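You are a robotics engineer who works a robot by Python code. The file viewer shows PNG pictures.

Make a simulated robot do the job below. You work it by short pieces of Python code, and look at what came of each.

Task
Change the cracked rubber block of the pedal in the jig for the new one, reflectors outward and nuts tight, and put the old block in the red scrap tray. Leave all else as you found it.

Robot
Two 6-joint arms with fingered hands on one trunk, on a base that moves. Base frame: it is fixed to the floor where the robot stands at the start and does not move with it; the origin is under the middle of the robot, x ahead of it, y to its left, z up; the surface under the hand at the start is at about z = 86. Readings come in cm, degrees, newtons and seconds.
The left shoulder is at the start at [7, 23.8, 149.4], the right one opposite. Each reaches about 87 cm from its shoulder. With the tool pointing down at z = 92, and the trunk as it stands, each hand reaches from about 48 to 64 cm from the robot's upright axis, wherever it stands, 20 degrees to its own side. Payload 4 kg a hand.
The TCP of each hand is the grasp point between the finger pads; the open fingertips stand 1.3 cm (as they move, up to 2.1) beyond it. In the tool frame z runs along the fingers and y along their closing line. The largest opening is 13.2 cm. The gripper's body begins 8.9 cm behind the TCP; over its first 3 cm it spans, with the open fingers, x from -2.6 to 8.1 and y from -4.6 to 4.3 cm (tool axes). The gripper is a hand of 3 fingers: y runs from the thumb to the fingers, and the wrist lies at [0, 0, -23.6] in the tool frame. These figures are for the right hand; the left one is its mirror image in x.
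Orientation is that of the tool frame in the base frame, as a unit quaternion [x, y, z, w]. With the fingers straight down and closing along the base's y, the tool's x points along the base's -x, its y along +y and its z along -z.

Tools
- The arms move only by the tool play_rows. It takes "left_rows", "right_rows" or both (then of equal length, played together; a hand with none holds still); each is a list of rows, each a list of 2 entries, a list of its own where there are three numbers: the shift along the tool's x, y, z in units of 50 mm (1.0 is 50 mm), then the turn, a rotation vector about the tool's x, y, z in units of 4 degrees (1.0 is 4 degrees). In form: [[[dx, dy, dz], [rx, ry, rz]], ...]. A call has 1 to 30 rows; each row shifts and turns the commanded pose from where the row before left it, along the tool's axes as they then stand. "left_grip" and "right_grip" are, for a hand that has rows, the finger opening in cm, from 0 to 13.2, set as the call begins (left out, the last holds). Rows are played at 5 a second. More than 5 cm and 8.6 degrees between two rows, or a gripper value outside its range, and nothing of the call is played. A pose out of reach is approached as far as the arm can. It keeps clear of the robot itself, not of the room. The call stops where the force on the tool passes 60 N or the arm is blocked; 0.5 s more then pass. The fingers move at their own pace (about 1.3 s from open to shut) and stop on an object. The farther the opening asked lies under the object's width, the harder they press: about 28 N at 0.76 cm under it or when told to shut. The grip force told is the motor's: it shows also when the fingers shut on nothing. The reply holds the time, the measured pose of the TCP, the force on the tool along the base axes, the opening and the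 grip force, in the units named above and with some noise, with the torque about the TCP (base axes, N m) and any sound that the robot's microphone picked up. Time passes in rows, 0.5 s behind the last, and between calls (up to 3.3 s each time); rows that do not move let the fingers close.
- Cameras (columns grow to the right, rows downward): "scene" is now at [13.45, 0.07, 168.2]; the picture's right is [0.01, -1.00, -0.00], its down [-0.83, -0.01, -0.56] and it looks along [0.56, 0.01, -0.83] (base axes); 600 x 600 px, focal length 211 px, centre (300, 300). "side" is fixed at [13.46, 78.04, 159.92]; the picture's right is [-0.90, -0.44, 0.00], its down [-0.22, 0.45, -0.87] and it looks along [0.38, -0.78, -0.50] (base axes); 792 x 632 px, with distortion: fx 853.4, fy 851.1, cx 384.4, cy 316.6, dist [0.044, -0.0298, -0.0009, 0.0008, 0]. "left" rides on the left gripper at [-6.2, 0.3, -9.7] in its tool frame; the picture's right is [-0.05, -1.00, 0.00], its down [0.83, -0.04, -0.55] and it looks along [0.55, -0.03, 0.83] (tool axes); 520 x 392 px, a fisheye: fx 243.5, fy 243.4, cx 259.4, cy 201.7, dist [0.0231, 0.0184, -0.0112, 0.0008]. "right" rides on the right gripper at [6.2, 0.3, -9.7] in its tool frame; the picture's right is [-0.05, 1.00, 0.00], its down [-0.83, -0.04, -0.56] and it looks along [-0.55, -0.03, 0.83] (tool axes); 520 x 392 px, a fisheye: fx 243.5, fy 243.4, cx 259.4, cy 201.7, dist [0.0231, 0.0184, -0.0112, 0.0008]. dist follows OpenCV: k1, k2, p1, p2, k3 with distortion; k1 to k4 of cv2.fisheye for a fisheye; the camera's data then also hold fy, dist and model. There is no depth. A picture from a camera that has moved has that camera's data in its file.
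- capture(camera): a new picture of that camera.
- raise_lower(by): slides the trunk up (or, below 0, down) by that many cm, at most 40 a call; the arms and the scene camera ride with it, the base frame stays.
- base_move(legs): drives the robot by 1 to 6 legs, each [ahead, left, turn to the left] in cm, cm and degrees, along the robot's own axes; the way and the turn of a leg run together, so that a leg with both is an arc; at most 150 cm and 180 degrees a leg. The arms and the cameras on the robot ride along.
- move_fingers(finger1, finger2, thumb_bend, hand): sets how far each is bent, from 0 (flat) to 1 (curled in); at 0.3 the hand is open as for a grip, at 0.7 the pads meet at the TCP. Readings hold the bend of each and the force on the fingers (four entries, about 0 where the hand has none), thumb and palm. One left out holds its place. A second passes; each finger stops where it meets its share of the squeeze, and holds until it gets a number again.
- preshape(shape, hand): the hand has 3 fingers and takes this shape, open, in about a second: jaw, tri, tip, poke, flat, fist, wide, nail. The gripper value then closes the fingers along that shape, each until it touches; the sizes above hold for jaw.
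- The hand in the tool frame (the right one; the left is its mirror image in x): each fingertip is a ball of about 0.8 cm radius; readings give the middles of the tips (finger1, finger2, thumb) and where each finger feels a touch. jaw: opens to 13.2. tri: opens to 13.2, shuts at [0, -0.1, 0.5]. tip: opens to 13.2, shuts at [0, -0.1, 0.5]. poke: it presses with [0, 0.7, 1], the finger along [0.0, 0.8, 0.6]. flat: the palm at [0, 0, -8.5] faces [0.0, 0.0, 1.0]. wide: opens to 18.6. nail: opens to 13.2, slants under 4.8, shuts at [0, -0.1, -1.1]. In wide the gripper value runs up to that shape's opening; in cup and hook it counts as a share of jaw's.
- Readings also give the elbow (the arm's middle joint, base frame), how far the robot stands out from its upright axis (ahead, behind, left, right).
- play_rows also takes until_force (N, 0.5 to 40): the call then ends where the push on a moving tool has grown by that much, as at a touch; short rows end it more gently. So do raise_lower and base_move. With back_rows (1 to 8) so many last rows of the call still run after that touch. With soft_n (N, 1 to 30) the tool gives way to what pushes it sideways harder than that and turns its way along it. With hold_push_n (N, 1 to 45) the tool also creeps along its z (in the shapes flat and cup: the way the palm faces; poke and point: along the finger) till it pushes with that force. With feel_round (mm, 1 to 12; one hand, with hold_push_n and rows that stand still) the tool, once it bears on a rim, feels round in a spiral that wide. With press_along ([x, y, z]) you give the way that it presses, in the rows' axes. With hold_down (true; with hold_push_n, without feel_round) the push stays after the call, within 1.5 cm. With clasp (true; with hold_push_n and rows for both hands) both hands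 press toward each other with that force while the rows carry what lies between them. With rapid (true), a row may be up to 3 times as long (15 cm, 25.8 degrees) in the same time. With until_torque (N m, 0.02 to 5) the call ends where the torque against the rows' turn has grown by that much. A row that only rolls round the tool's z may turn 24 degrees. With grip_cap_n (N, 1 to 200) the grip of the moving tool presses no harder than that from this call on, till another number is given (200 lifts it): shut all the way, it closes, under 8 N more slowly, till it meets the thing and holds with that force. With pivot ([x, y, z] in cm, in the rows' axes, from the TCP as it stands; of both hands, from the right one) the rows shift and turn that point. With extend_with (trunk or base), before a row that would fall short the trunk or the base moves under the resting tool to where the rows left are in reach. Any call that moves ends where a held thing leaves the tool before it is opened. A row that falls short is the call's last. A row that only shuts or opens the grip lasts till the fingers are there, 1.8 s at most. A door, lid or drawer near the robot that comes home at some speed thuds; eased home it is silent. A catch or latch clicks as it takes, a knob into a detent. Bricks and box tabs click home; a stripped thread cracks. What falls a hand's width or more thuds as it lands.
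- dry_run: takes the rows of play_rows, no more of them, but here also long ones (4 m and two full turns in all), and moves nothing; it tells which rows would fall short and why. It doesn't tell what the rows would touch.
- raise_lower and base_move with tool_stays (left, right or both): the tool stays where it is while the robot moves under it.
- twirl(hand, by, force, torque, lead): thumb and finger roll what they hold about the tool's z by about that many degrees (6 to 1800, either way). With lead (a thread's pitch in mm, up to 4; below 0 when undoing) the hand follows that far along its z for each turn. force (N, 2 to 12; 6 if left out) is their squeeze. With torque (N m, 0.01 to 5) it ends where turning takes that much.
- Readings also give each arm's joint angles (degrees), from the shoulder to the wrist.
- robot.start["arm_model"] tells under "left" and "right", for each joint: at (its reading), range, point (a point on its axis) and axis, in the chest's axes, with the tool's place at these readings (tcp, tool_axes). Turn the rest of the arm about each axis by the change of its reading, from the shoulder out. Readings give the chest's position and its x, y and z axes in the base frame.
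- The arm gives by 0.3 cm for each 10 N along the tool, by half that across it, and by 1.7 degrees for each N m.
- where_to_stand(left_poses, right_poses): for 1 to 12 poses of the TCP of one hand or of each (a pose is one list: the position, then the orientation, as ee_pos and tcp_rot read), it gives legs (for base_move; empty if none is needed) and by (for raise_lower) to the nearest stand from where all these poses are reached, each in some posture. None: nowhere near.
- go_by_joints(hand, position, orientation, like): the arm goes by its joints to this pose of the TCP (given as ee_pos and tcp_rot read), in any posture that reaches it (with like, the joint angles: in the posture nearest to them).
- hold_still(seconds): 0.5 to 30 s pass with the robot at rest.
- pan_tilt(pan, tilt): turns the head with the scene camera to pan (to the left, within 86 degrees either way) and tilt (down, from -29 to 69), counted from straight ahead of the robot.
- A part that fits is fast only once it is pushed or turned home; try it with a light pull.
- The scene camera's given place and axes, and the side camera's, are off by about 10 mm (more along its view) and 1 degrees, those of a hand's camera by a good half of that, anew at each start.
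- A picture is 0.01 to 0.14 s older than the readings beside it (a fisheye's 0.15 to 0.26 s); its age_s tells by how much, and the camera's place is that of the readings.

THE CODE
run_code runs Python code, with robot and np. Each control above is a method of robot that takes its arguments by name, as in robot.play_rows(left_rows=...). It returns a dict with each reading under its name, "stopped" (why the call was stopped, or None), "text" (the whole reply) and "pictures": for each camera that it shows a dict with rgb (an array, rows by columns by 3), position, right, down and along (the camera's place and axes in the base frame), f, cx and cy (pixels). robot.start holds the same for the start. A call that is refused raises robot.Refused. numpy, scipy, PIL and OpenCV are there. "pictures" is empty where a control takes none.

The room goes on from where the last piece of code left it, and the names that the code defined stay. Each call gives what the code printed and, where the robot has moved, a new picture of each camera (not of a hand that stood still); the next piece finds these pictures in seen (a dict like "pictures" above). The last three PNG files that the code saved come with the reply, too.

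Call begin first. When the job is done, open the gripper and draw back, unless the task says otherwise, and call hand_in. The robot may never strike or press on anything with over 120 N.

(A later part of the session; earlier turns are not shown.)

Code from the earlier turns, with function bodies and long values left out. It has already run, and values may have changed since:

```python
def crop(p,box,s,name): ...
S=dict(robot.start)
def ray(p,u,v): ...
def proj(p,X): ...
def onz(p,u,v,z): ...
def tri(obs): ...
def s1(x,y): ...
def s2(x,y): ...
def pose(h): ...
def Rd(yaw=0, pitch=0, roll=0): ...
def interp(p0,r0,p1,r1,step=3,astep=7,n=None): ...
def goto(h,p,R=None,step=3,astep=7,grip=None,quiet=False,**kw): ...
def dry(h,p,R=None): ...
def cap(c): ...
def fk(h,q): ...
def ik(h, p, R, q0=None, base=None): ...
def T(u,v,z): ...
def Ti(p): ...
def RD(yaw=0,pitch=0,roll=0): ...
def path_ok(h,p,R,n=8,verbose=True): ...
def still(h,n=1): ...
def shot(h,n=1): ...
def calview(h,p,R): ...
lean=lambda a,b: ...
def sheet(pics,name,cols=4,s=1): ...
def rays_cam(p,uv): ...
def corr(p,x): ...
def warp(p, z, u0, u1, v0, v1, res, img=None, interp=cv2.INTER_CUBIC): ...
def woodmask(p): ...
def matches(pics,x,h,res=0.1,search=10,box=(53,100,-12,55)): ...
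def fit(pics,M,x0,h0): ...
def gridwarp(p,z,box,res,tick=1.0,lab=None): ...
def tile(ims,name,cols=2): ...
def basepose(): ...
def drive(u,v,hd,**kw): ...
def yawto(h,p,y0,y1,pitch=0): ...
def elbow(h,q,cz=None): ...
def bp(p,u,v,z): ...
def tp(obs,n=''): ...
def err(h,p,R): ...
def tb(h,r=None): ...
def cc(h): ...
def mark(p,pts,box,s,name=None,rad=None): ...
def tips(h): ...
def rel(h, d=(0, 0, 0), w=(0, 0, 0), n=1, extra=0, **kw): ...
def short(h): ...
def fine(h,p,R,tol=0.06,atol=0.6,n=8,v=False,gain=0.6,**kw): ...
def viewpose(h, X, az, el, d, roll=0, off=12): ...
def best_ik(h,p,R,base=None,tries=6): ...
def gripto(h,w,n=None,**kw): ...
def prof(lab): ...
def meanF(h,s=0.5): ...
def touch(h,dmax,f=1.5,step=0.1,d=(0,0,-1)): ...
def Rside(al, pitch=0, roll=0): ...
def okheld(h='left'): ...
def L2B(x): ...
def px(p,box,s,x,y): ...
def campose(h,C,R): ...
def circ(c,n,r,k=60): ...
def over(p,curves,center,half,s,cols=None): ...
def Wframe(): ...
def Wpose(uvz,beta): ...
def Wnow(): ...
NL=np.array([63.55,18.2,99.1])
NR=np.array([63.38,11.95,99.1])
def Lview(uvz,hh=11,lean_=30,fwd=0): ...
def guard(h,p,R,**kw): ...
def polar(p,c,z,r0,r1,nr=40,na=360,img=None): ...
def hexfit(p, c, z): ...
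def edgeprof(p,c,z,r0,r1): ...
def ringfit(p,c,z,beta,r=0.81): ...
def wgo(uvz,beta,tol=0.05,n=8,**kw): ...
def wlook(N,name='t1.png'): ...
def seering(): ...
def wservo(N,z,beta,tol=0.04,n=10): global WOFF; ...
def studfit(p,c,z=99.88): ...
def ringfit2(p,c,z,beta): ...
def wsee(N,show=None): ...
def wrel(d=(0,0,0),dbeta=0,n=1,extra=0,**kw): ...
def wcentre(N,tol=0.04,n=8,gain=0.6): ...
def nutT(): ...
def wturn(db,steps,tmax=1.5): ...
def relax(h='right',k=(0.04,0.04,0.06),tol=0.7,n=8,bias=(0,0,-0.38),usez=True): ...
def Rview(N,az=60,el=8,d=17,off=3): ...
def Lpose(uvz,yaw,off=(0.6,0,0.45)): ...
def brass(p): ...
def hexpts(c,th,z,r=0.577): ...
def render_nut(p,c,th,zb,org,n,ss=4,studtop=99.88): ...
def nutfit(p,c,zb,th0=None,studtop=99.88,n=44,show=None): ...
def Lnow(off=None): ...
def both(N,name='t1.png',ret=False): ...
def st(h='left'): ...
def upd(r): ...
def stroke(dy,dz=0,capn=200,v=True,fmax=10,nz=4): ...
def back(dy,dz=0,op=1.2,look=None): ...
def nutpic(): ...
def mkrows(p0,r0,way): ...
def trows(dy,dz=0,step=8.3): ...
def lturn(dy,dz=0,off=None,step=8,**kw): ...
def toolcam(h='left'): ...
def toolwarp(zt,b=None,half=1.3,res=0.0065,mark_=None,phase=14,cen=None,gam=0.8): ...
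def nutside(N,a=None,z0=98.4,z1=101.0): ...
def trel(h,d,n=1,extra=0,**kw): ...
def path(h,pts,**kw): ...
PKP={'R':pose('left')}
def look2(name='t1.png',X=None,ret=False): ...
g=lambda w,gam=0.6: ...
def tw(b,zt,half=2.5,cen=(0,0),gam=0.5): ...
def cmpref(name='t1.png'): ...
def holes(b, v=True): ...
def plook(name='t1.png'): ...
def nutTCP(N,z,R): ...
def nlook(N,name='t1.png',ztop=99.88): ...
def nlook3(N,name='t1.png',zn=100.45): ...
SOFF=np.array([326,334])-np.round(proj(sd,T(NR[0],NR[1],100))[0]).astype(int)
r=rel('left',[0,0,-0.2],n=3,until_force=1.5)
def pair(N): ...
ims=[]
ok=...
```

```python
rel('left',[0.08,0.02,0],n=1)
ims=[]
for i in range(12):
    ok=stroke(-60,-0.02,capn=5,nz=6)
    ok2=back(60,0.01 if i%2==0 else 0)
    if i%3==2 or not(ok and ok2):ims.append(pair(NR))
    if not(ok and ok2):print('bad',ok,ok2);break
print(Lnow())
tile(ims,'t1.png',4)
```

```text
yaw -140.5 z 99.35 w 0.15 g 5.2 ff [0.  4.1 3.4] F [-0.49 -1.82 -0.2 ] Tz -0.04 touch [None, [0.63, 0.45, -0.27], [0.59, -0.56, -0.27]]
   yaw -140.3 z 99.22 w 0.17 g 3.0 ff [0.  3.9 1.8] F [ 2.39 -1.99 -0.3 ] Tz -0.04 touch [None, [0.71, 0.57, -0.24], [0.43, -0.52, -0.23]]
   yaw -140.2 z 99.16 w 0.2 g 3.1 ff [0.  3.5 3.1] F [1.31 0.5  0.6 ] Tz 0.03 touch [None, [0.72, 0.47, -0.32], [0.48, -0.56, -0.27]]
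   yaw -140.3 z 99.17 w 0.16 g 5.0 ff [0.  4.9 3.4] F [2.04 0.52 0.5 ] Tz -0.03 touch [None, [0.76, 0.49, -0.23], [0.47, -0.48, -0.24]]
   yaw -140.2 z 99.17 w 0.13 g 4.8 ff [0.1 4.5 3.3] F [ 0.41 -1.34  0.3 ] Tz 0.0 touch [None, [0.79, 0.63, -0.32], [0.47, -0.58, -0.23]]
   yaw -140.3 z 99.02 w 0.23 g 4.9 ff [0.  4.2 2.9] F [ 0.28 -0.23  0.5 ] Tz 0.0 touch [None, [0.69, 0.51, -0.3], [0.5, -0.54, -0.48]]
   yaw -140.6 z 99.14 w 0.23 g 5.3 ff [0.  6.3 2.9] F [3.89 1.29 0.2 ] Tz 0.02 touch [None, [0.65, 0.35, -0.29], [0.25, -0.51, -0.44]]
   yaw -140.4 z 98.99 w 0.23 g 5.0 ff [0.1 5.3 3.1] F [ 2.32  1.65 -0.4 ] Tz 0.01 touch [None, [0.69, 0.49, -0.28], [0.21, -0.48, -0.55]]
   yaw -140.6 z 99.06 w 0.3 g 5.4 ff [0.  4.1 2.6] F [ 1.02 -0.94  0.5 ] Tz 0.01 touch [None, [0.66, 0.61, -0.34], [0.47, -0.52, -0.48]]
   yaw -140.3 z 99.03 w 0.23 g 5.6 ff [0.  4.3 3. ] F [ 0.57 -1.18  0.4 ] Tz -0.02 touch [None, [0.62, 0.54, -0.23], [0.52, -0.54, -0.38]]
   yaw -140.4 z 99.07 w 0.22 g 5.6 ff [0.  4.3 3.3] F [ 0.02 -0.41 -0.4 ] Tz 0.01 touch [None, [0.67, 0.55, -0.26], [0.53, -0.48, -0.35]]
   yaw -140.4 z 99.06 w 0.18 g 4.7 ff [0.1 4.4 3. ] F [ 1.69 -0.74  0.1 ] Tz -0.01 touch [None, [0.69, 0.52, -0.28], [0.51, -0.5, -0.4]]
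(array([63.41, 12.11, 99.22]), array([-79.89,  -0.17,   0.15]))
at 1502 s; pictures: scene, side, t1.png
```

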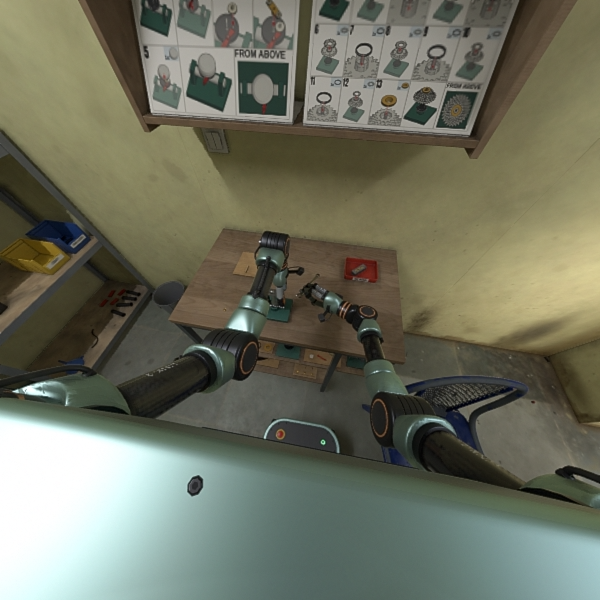

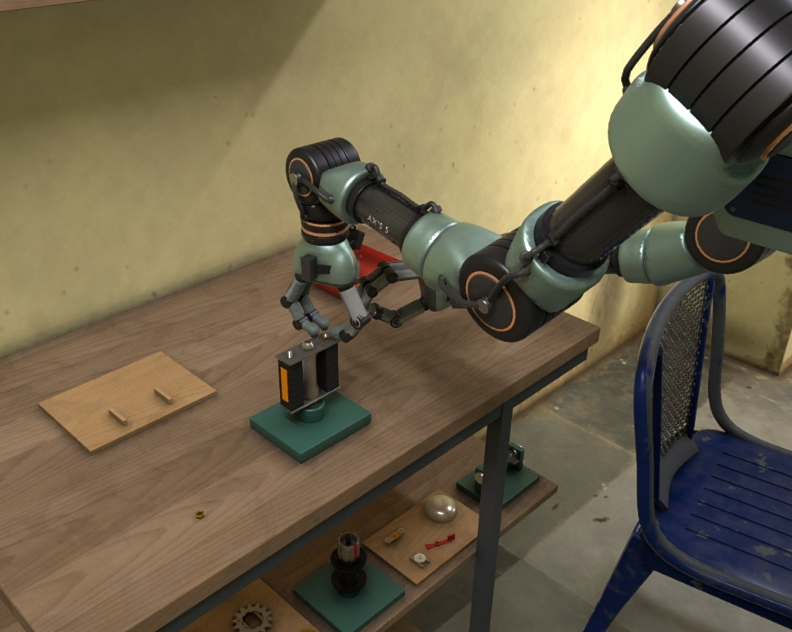

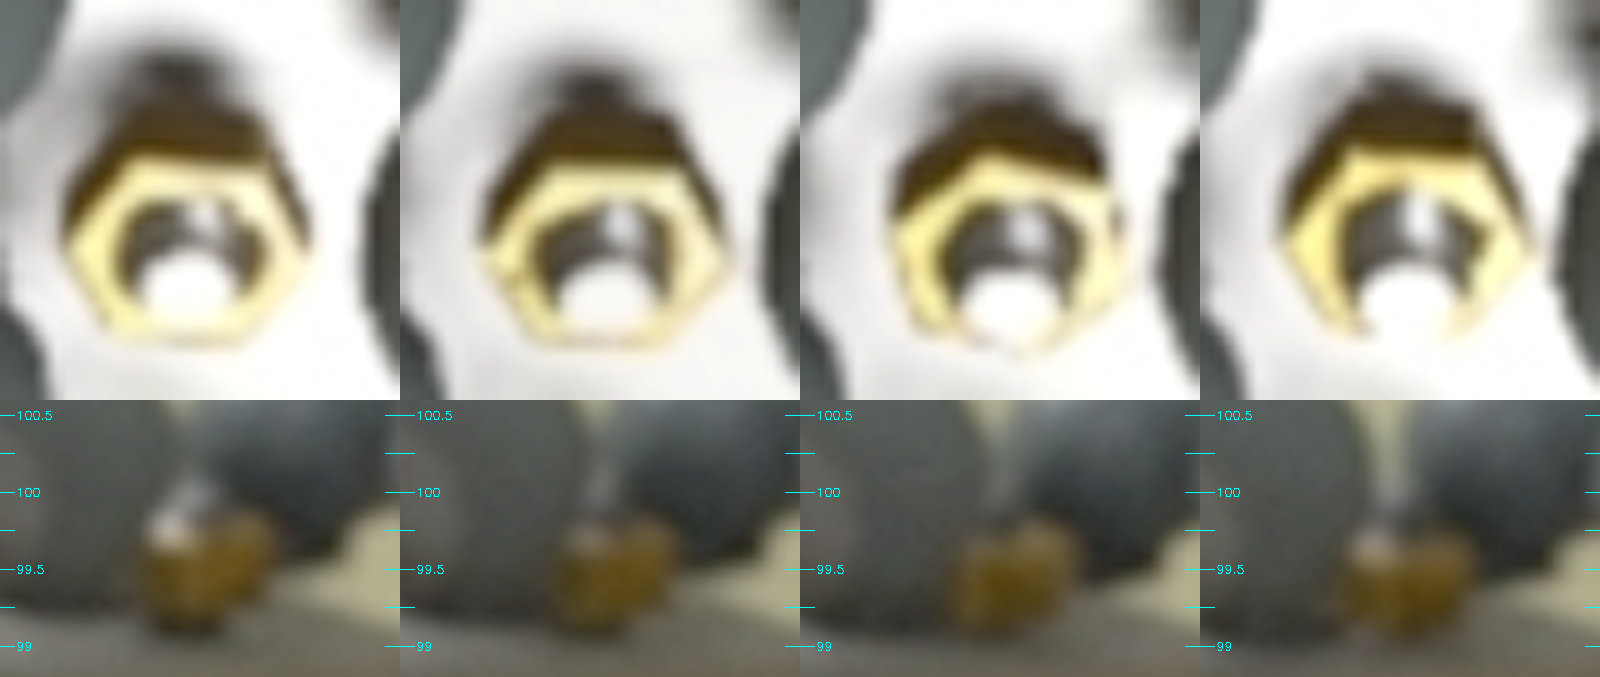

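```python
rel('left',[-0.02,-0.05,0.02],n=1)
ims=[]
for i in range(8):
    ok=stroke(-60,0,capn=200,nz=4)
    ok2=back(60,0)
    ims.append(pair(NR))
    if not(ok and ok2):print('bad',ok,ok2);break
print(Lnow())
tile(ims,'t1.png',4)
```

```text
yaw -140.3 z 99.0 w 0.0 g 28.3 ff [ 0.  16.6 24.3] F [-3.38  1.48  0.6 ] Tz 0.01 touch [None, [0.61, 0.53, -0.23], [0.31, -0.46, -0.37]]
   yaw -140.0 z 99.1 w 0.0 g 28.0 ff [ 0.1 18.6 24.5] F [-0.04  3.54  3.  ] Tz 0.05 touch [None, [0.71, 0.59, -0.23], [0.33, -0.45, -0.43]]
   yaw -140.4 z 99.07 w 0.0 g 27.9 ff [ 0.  17.1 23. ] F [-1.55  1.3   0.8 ] Tz 0.04 touch [None, [0.72, 0.6, -0.18], [0.23, -0.5, -0.42]]
   yaw -140.2 z 99.09 w 0.0 g 27.8 ff [ 0.1 17.6 24.4] F [-1.73  0.2   0.  ] Tz 0.03 touch [None, [0.64, 0.63, -0.24], [0.35, -0.41, -0.4]]
   yaw -140.2 z 99.11 w 0.01 g 27.7 ff [ 0.1 16.8 25. ] F [-2.04  0.84  1.7 ] Tz 0.05 touch [None, [0.63, 0.61, -0.16], [0.29, -0.48, -0.38]]
   yaw -140.0 z 99.24 w 0.0 g 28.0 ff [ 0.1 17.3 25.8] F [-0.4   3.02  1.8 ] Tz 0.05 touch [None, [0.75, 0.77, -0.22], [0.2, -0.43, -0.43]]
   yaw -139.9 z 99.08 w 0.02 g 28.1 ff [ 0.1 18.1 26.8] F [-2.96  1.81  2.3 ] Tz 0.07 touch [None, [0.72, 0.72, -0.21], [0.29, -0.44, -0.44]]
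   yaw -140.0 z 99.04 w 0.0 g 27.4 ff [ 0.  23.3 30.5] F [-2.61  1.71  3.2 ] Tz 0.15 touch [None, [0.75, 0.58, -0.26], [0.31, -0.37, -0.43]]
(array([63.33, 12.12, 99.45]), array([-80.22,  -0.26,   0.23]))
at 1552 s; pictures: scene, side, t1.png
```

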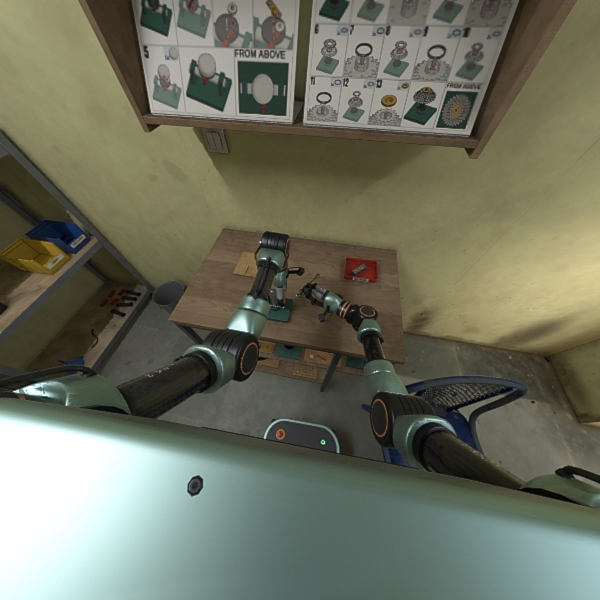

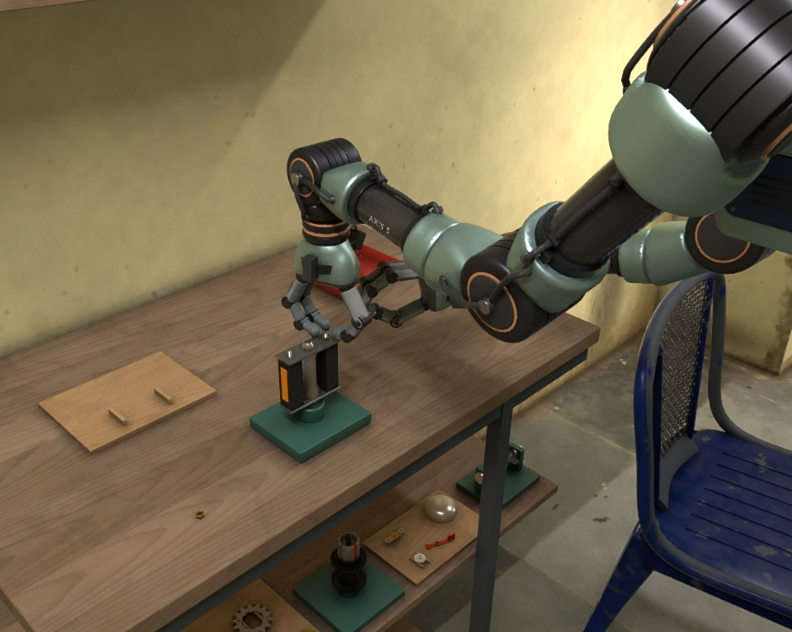

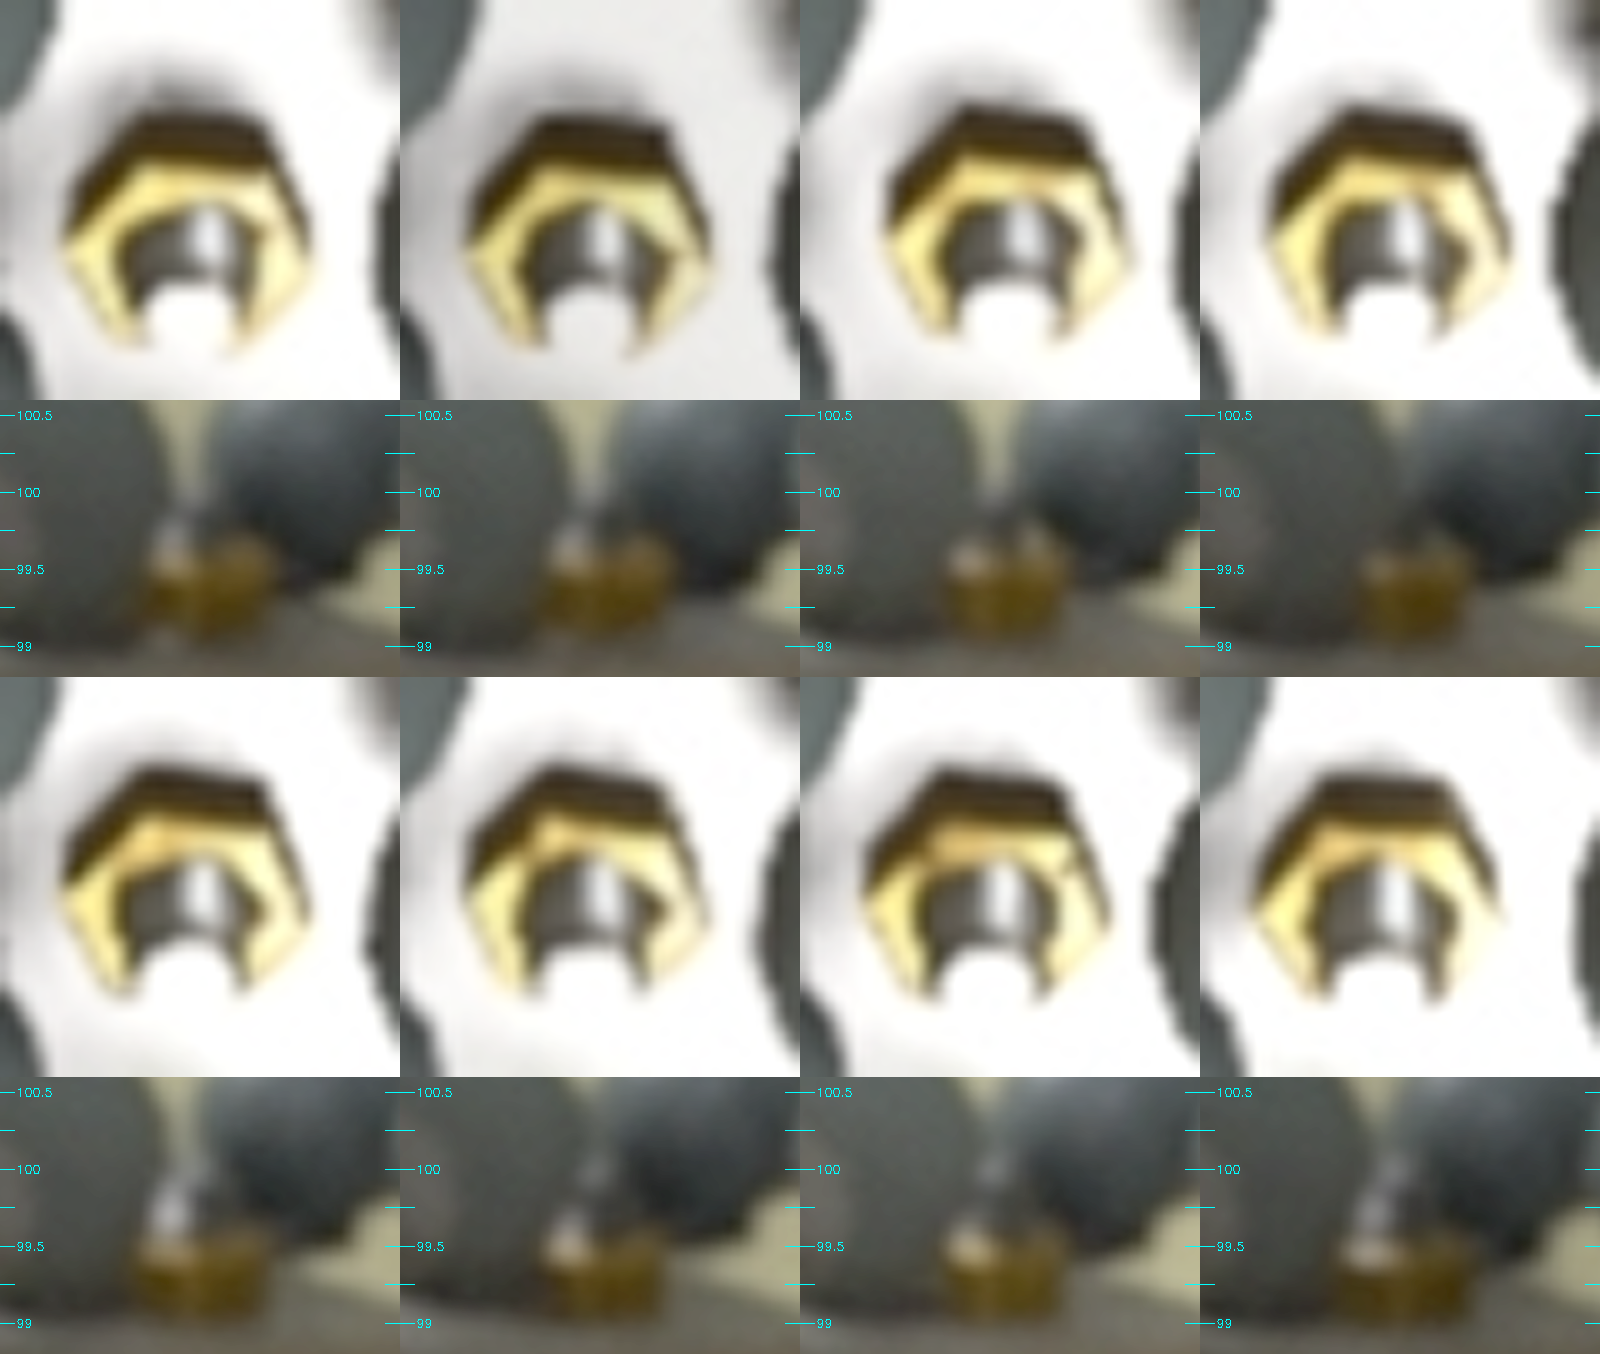

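```python
gripto('left',1.6,3,grip_cap_n=200)
rel('left',[0,0,3],n=4,until_force=3)
pk,Rk=PKP['L'][1];print(Ti(pk))
path('left',[(T(63,22,103),RD(-60),3),(T(61,33,102),RD(30),3),(T(60.2,37,97),Rk,3),(pk+[0,0,1.4],Rk,2.5)])
upd(robot.hold_still(seconds=.5));print(short('left'),S['left_joint angles'])
b=cc('left');z=short('left')[2]
tile([toolwarp(z-86.42,b),mark(b,[],(215,160,295,240),5)],'t1.png',2)
```

```text
[60.16 37.03 85.84]
[60.15 36.75 87.19 69.98 -0.41  0.2 ] [30.1, 16.9, 0.0, 46.6, 15.2, -78.5, 148.3]
at 1562 s; pictures: scene, left, side, t1.png
```

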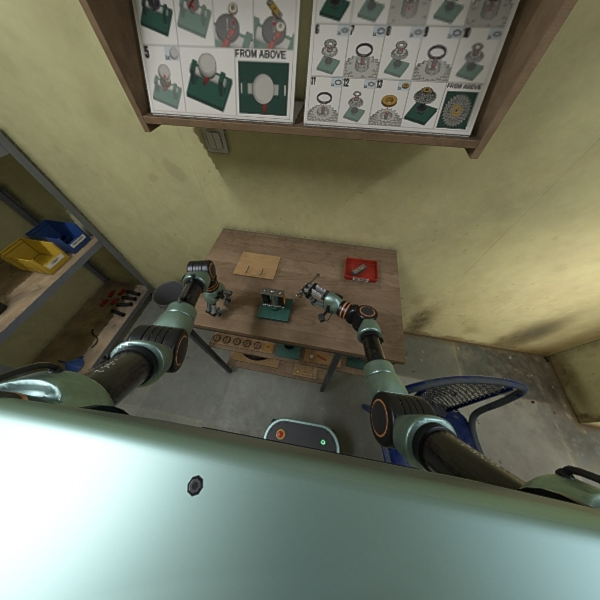

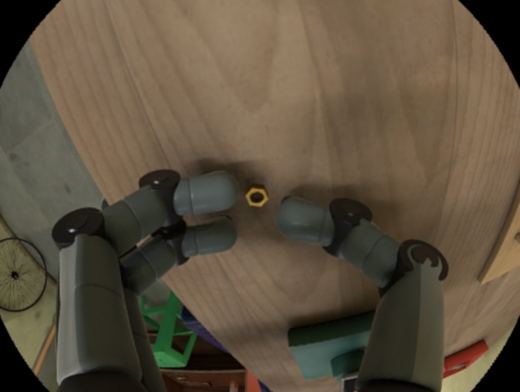

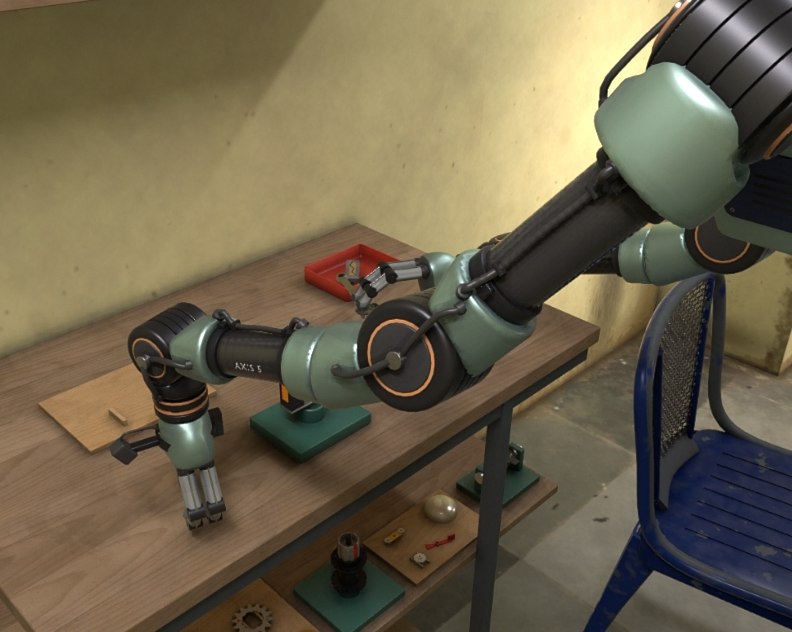

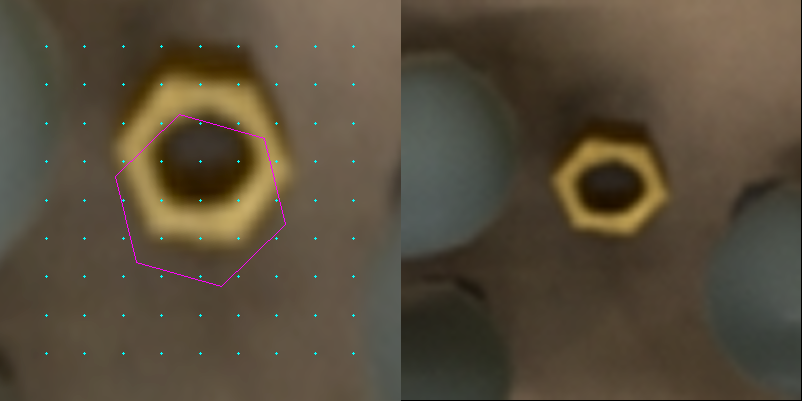

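```python
trel('left',[-0.27,-0.02,0.3],n=1)
lturn(8.5)
trel('left',[0,0,0.5],n=2)
touch('left',1.0,1.3,0.1)
rel('left',[0,0,0.17],n=1);upd(robot.hold_still(seconds=.5));print(short('left'),S['left_joint angles'])
b0=cc('left');z=short('left')[2]
tile([toolwarp(-0.5,b0),mark(b0,[],(215,180,295,260),5)],'t1.png',2)
```

```text
touch [59.86 37.02 85.68] F [-0.34  0.03  0.03] stopped in row 9 (left hand): the force on the tool changed by as much as was asked; the commanded pose now lies on the row's line, as far along as the tool got
[60.04 36.93 85.85 78.44 -0.22  0.53] [31.8, 16.6, 0.0, 41.3, 14.6, -75.1, 155.8]
at 1568 s; pictures: scene, left, side, t1.png
```

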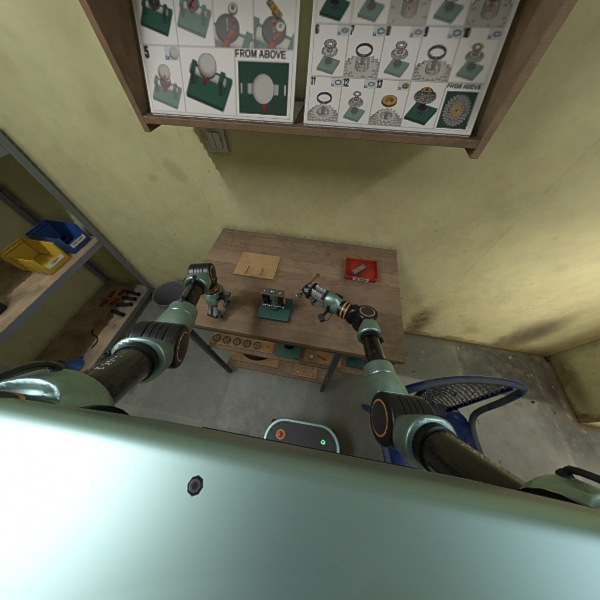

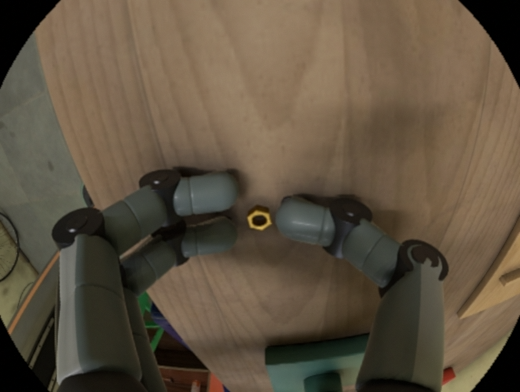

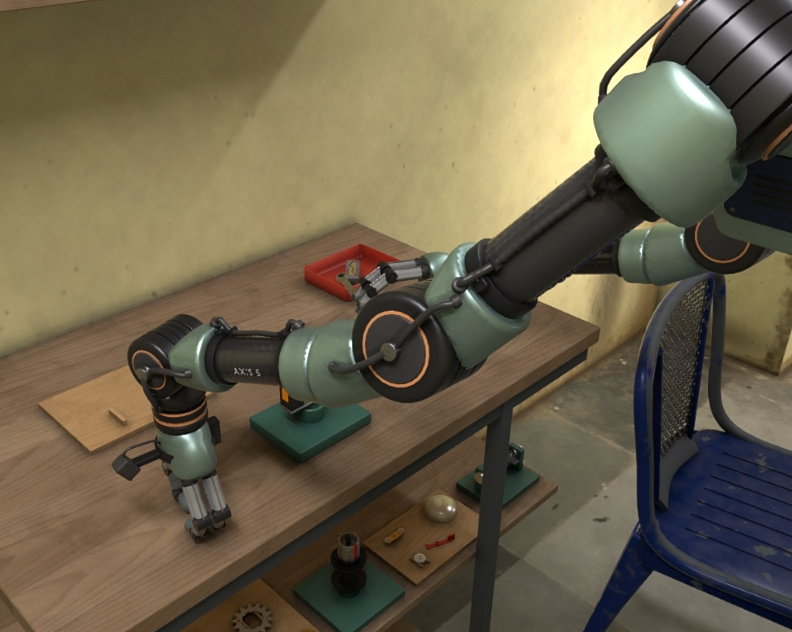

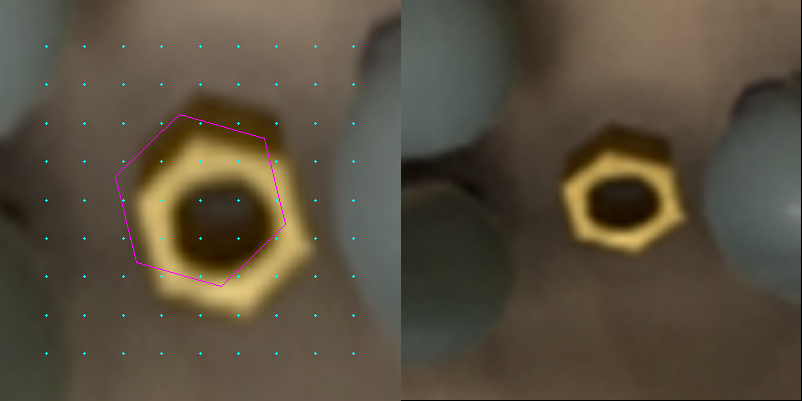

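```python
trel('left',[0.15,-0.16,0],n=1);upd(robot.hold_still(seconds=.5));print(short('left'))
b0=cc('left')
tile([toolwarp(-0.5,b0),mark(b0,[],(215,180,295,260),5)],'t1.png',2)
```

```text
[60.18 37.02 85.7  78.5  -0.22  0.53]
at 1569 s; pictures: scene, side, t1.png
```

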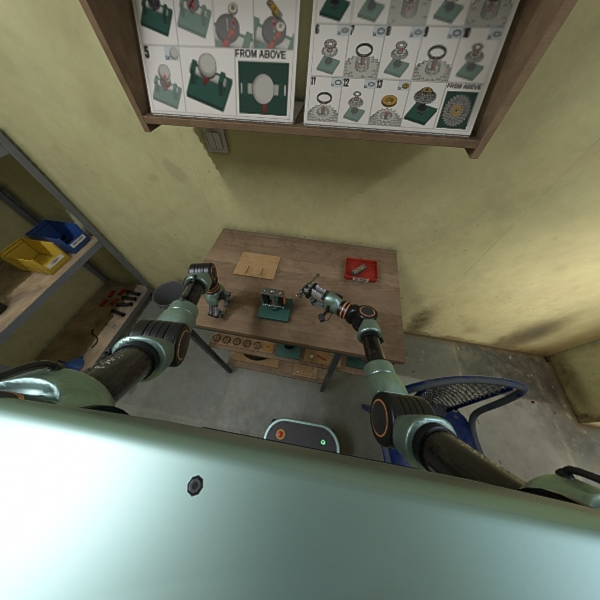

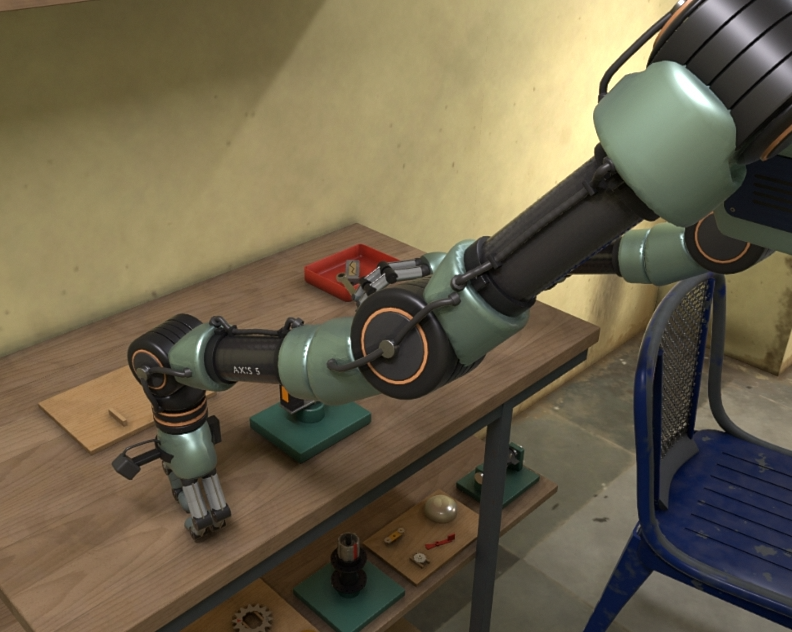

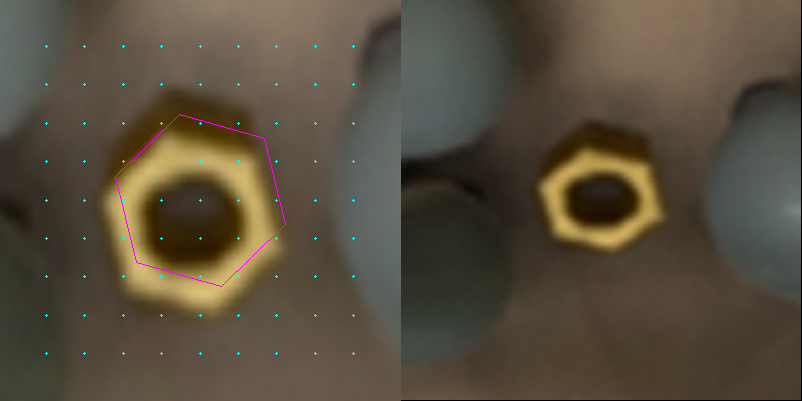

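```python
print(meanF('left'))
trel('left',[0.03,0.02,-0.1],n=1);upd(robot.hold_still(seconds=.5));print(short('left'))
b0=cc('left')
tile([toolwarp(-0.5,b0),mark(b0,[],(215,180,295,260),5)],'t1.png',2)
```

```text
[-0.07  0.08 -0.21]
[60.08 36.95 85.92 78.44 -0.16  0.63]
at 1571 s; pictures: scene, side, t1.png
```

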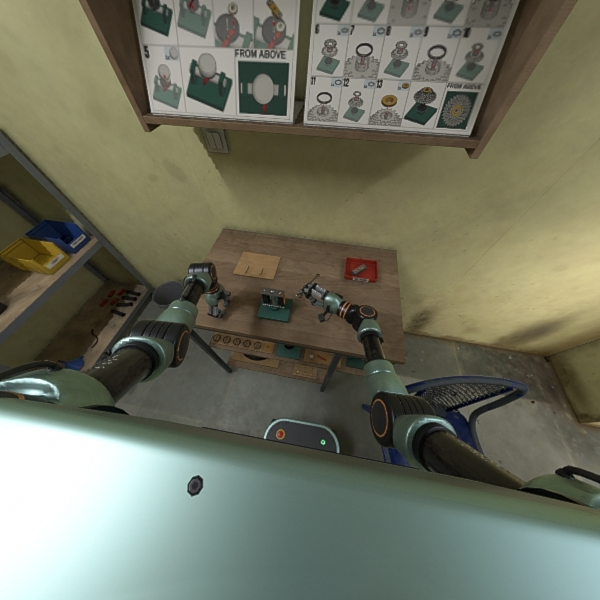

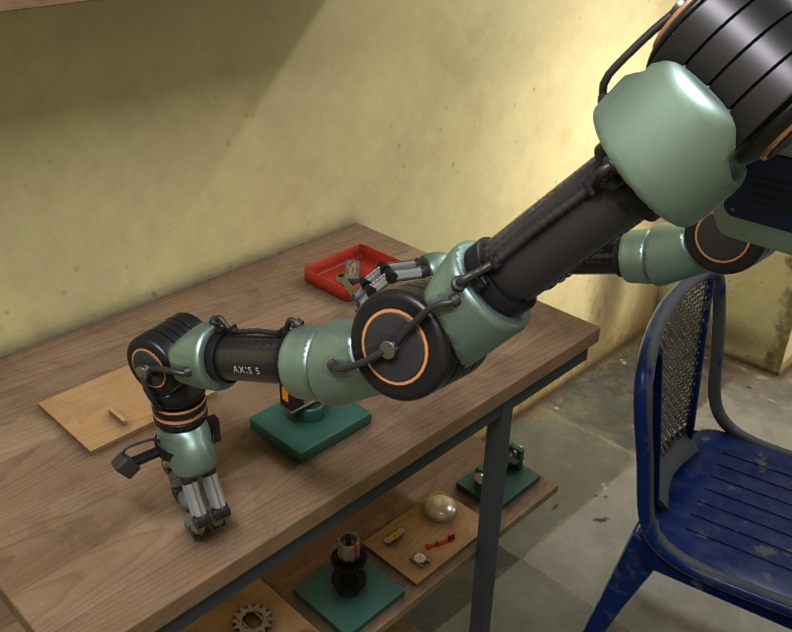

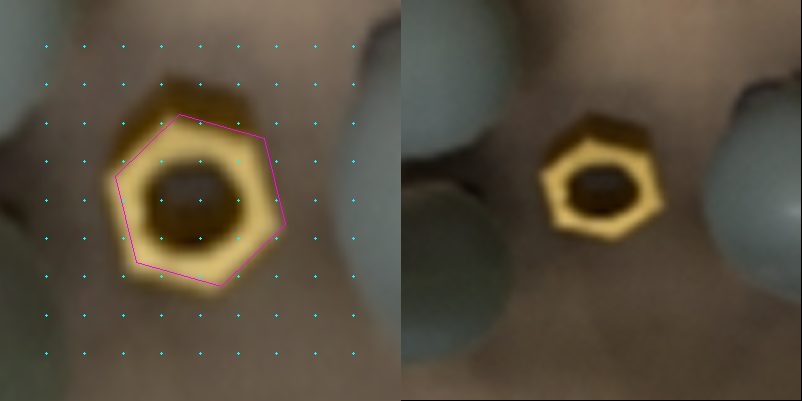

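```python
gripto('left',0.7,4,grip_cap_n=4);gripto('left',0,8,grip_cap_n=4);st()
b1=cc('left')
rel('left',[0,0,0.8],n=3);upd(robot.hold_still(seconds=1));st()
b2=cc('left')
held=S['left_width']>0.04 and S['left_finger forces'][1]>1.5
print(held)
if held:
    Rn=RD(77);NO=np.array([0.6,0.03,0])
    pN=nutTCP([63.53,18.17],100.35,Rn)
    pA=pN+Rn.apply([-1.3,0,0])
    r=path('left',[(T(60,37,93),Rn,2.0),(T(61,31,101.3),Rn,2.2),(pA+[0,0,1],Rn,2.2),(pA,Rn,0.4)])
    upd(robot.hold_still(seconds=.5));st();print(short('left'),S['left_joint angles'])
    A=cc('left');aA=cc('right')
    tile([toolwarp(-0.5,b1),toolwarp(-0.5,b2),toolwarp(-0.5,A),nutside(NL,aA,98.8,101.4)],'t1.png',4)
    tile([gridwarp(A,99.0,(60.5,66.5,9,21),0.0135),gridwarp(A,100.0,(60.5,66.5,9,21),0.0135)],'t2.png',2)
```

```text
yaw 78.4 z 85.93 w 0.06 g 3.8 ff [0.  4.4 4.3] F [ 0.13  0.25 -0.6 ] Tz 0.02 touch [None, [0.67, 0.55, -0.33], [0.47, -0.53, -0.26]]
   yaw 78.4 z 86.75 w 0.06 g 4.0 ff [0.  4.3 4.1] F [-0.71 -0.43 -0.2 ] Tz -0.02 touch [None, [0.69, 0.52, -0.29], [0.5, -0.48, -0.21]]
True
   yaw 77.0 z 100.49 w 0.06 g 4.1 ff [0.  3.9 4. ] F [ 1.01 -0.22  0.4 ] Tz 0.0 touch [None, [0.64, 0.57, -0.34], [0.48, -0.5, -0.36]]
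[ 63.89  19.8  100.49  77.    -0.13  -0.45] [32.4, -0.7, 0.0, 70.9, -0.4, -102.9, 167.6]
at 1581 s; pictures: scene, left, side, t1.png, t2.png
```

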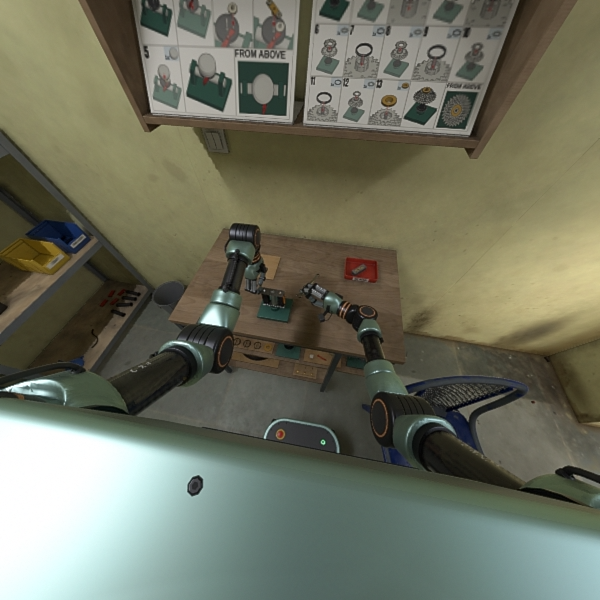

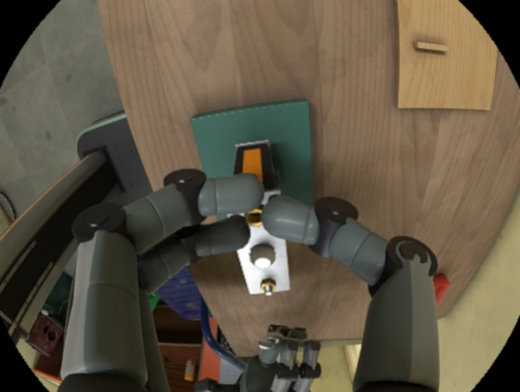

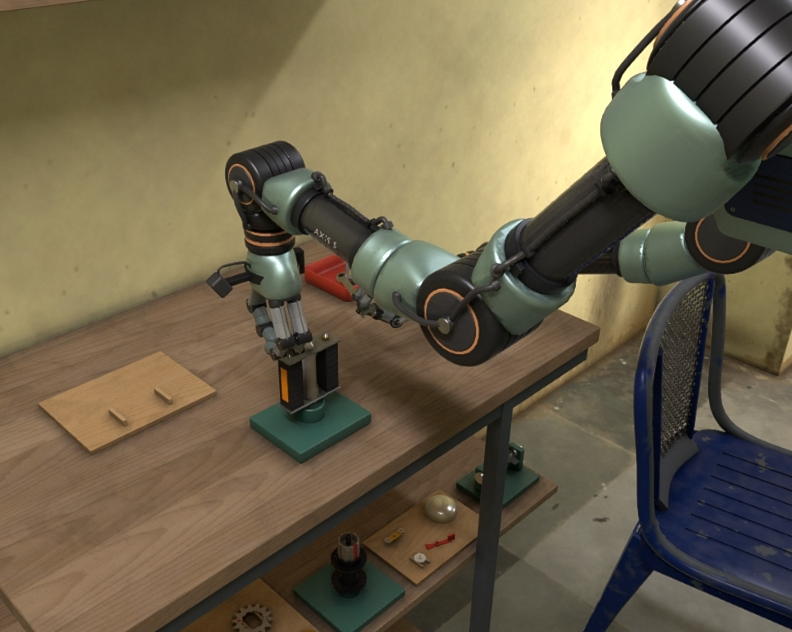

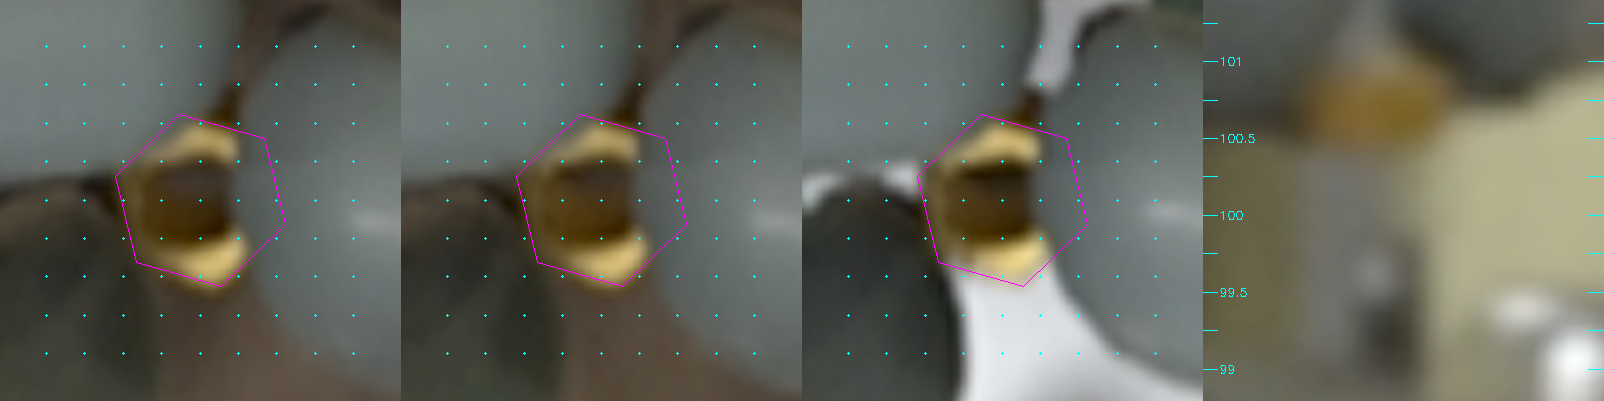

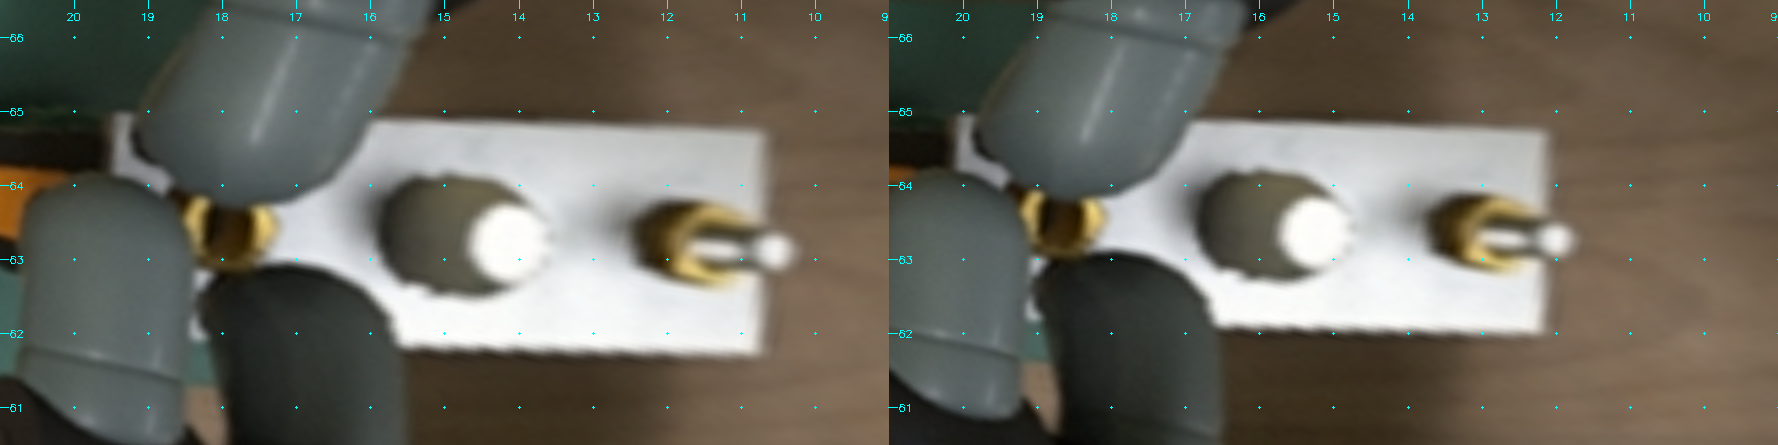

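```python
rel('left',[-0.27,-1.1,-0.22],n=3)
upd(robot.hold_still(seconds=.5));st();print(short('left'))
def llook():
    B=cc('left');aB=cc('right');sd=cap('side')
    c=np.round(proj(sd,T(NL[0],NL[1],100))[0]).astype(int)+SOFF
    tile([g(mark(B,[],(237,193,277,233),10),.7),nutside(NL,aB,98.8,101.4),g(mark(sd,[],(c[0]-14,c[1]-14,c[0]+14,c[1]+14),14),.7)],'t1.png',3)
    tile([gridwarp(B,99.0,(61,66,9.5,20.5),0.0125,tick=.5),gridwarp(B,100.0,(61,66,9.5,20.5),0.0125,tick=.5)],'t2.png',1)
    print('cam',Ti(B['position']),Ti(aB['position']));return B,aB
B,aB=llook()
```

```text
yaw 77.0 z 100.15 w 0.09 g 3.7 ff [0.  4.1 4.1] F [ 0.01 -0.73  0.6 ] Tz -0.01 touch [None, [0.67, 0.42, -0.26], [0.47, -0.57, -0.17]]
[ 63.62  18.88 100.15  77.    -0.13  -0.45]
cam [ 64.28  25.04 109.43] [ 55.26  -3.09 101.77]
at 1583 s; pictures: scene, left, side, t1.png, t2.png
```

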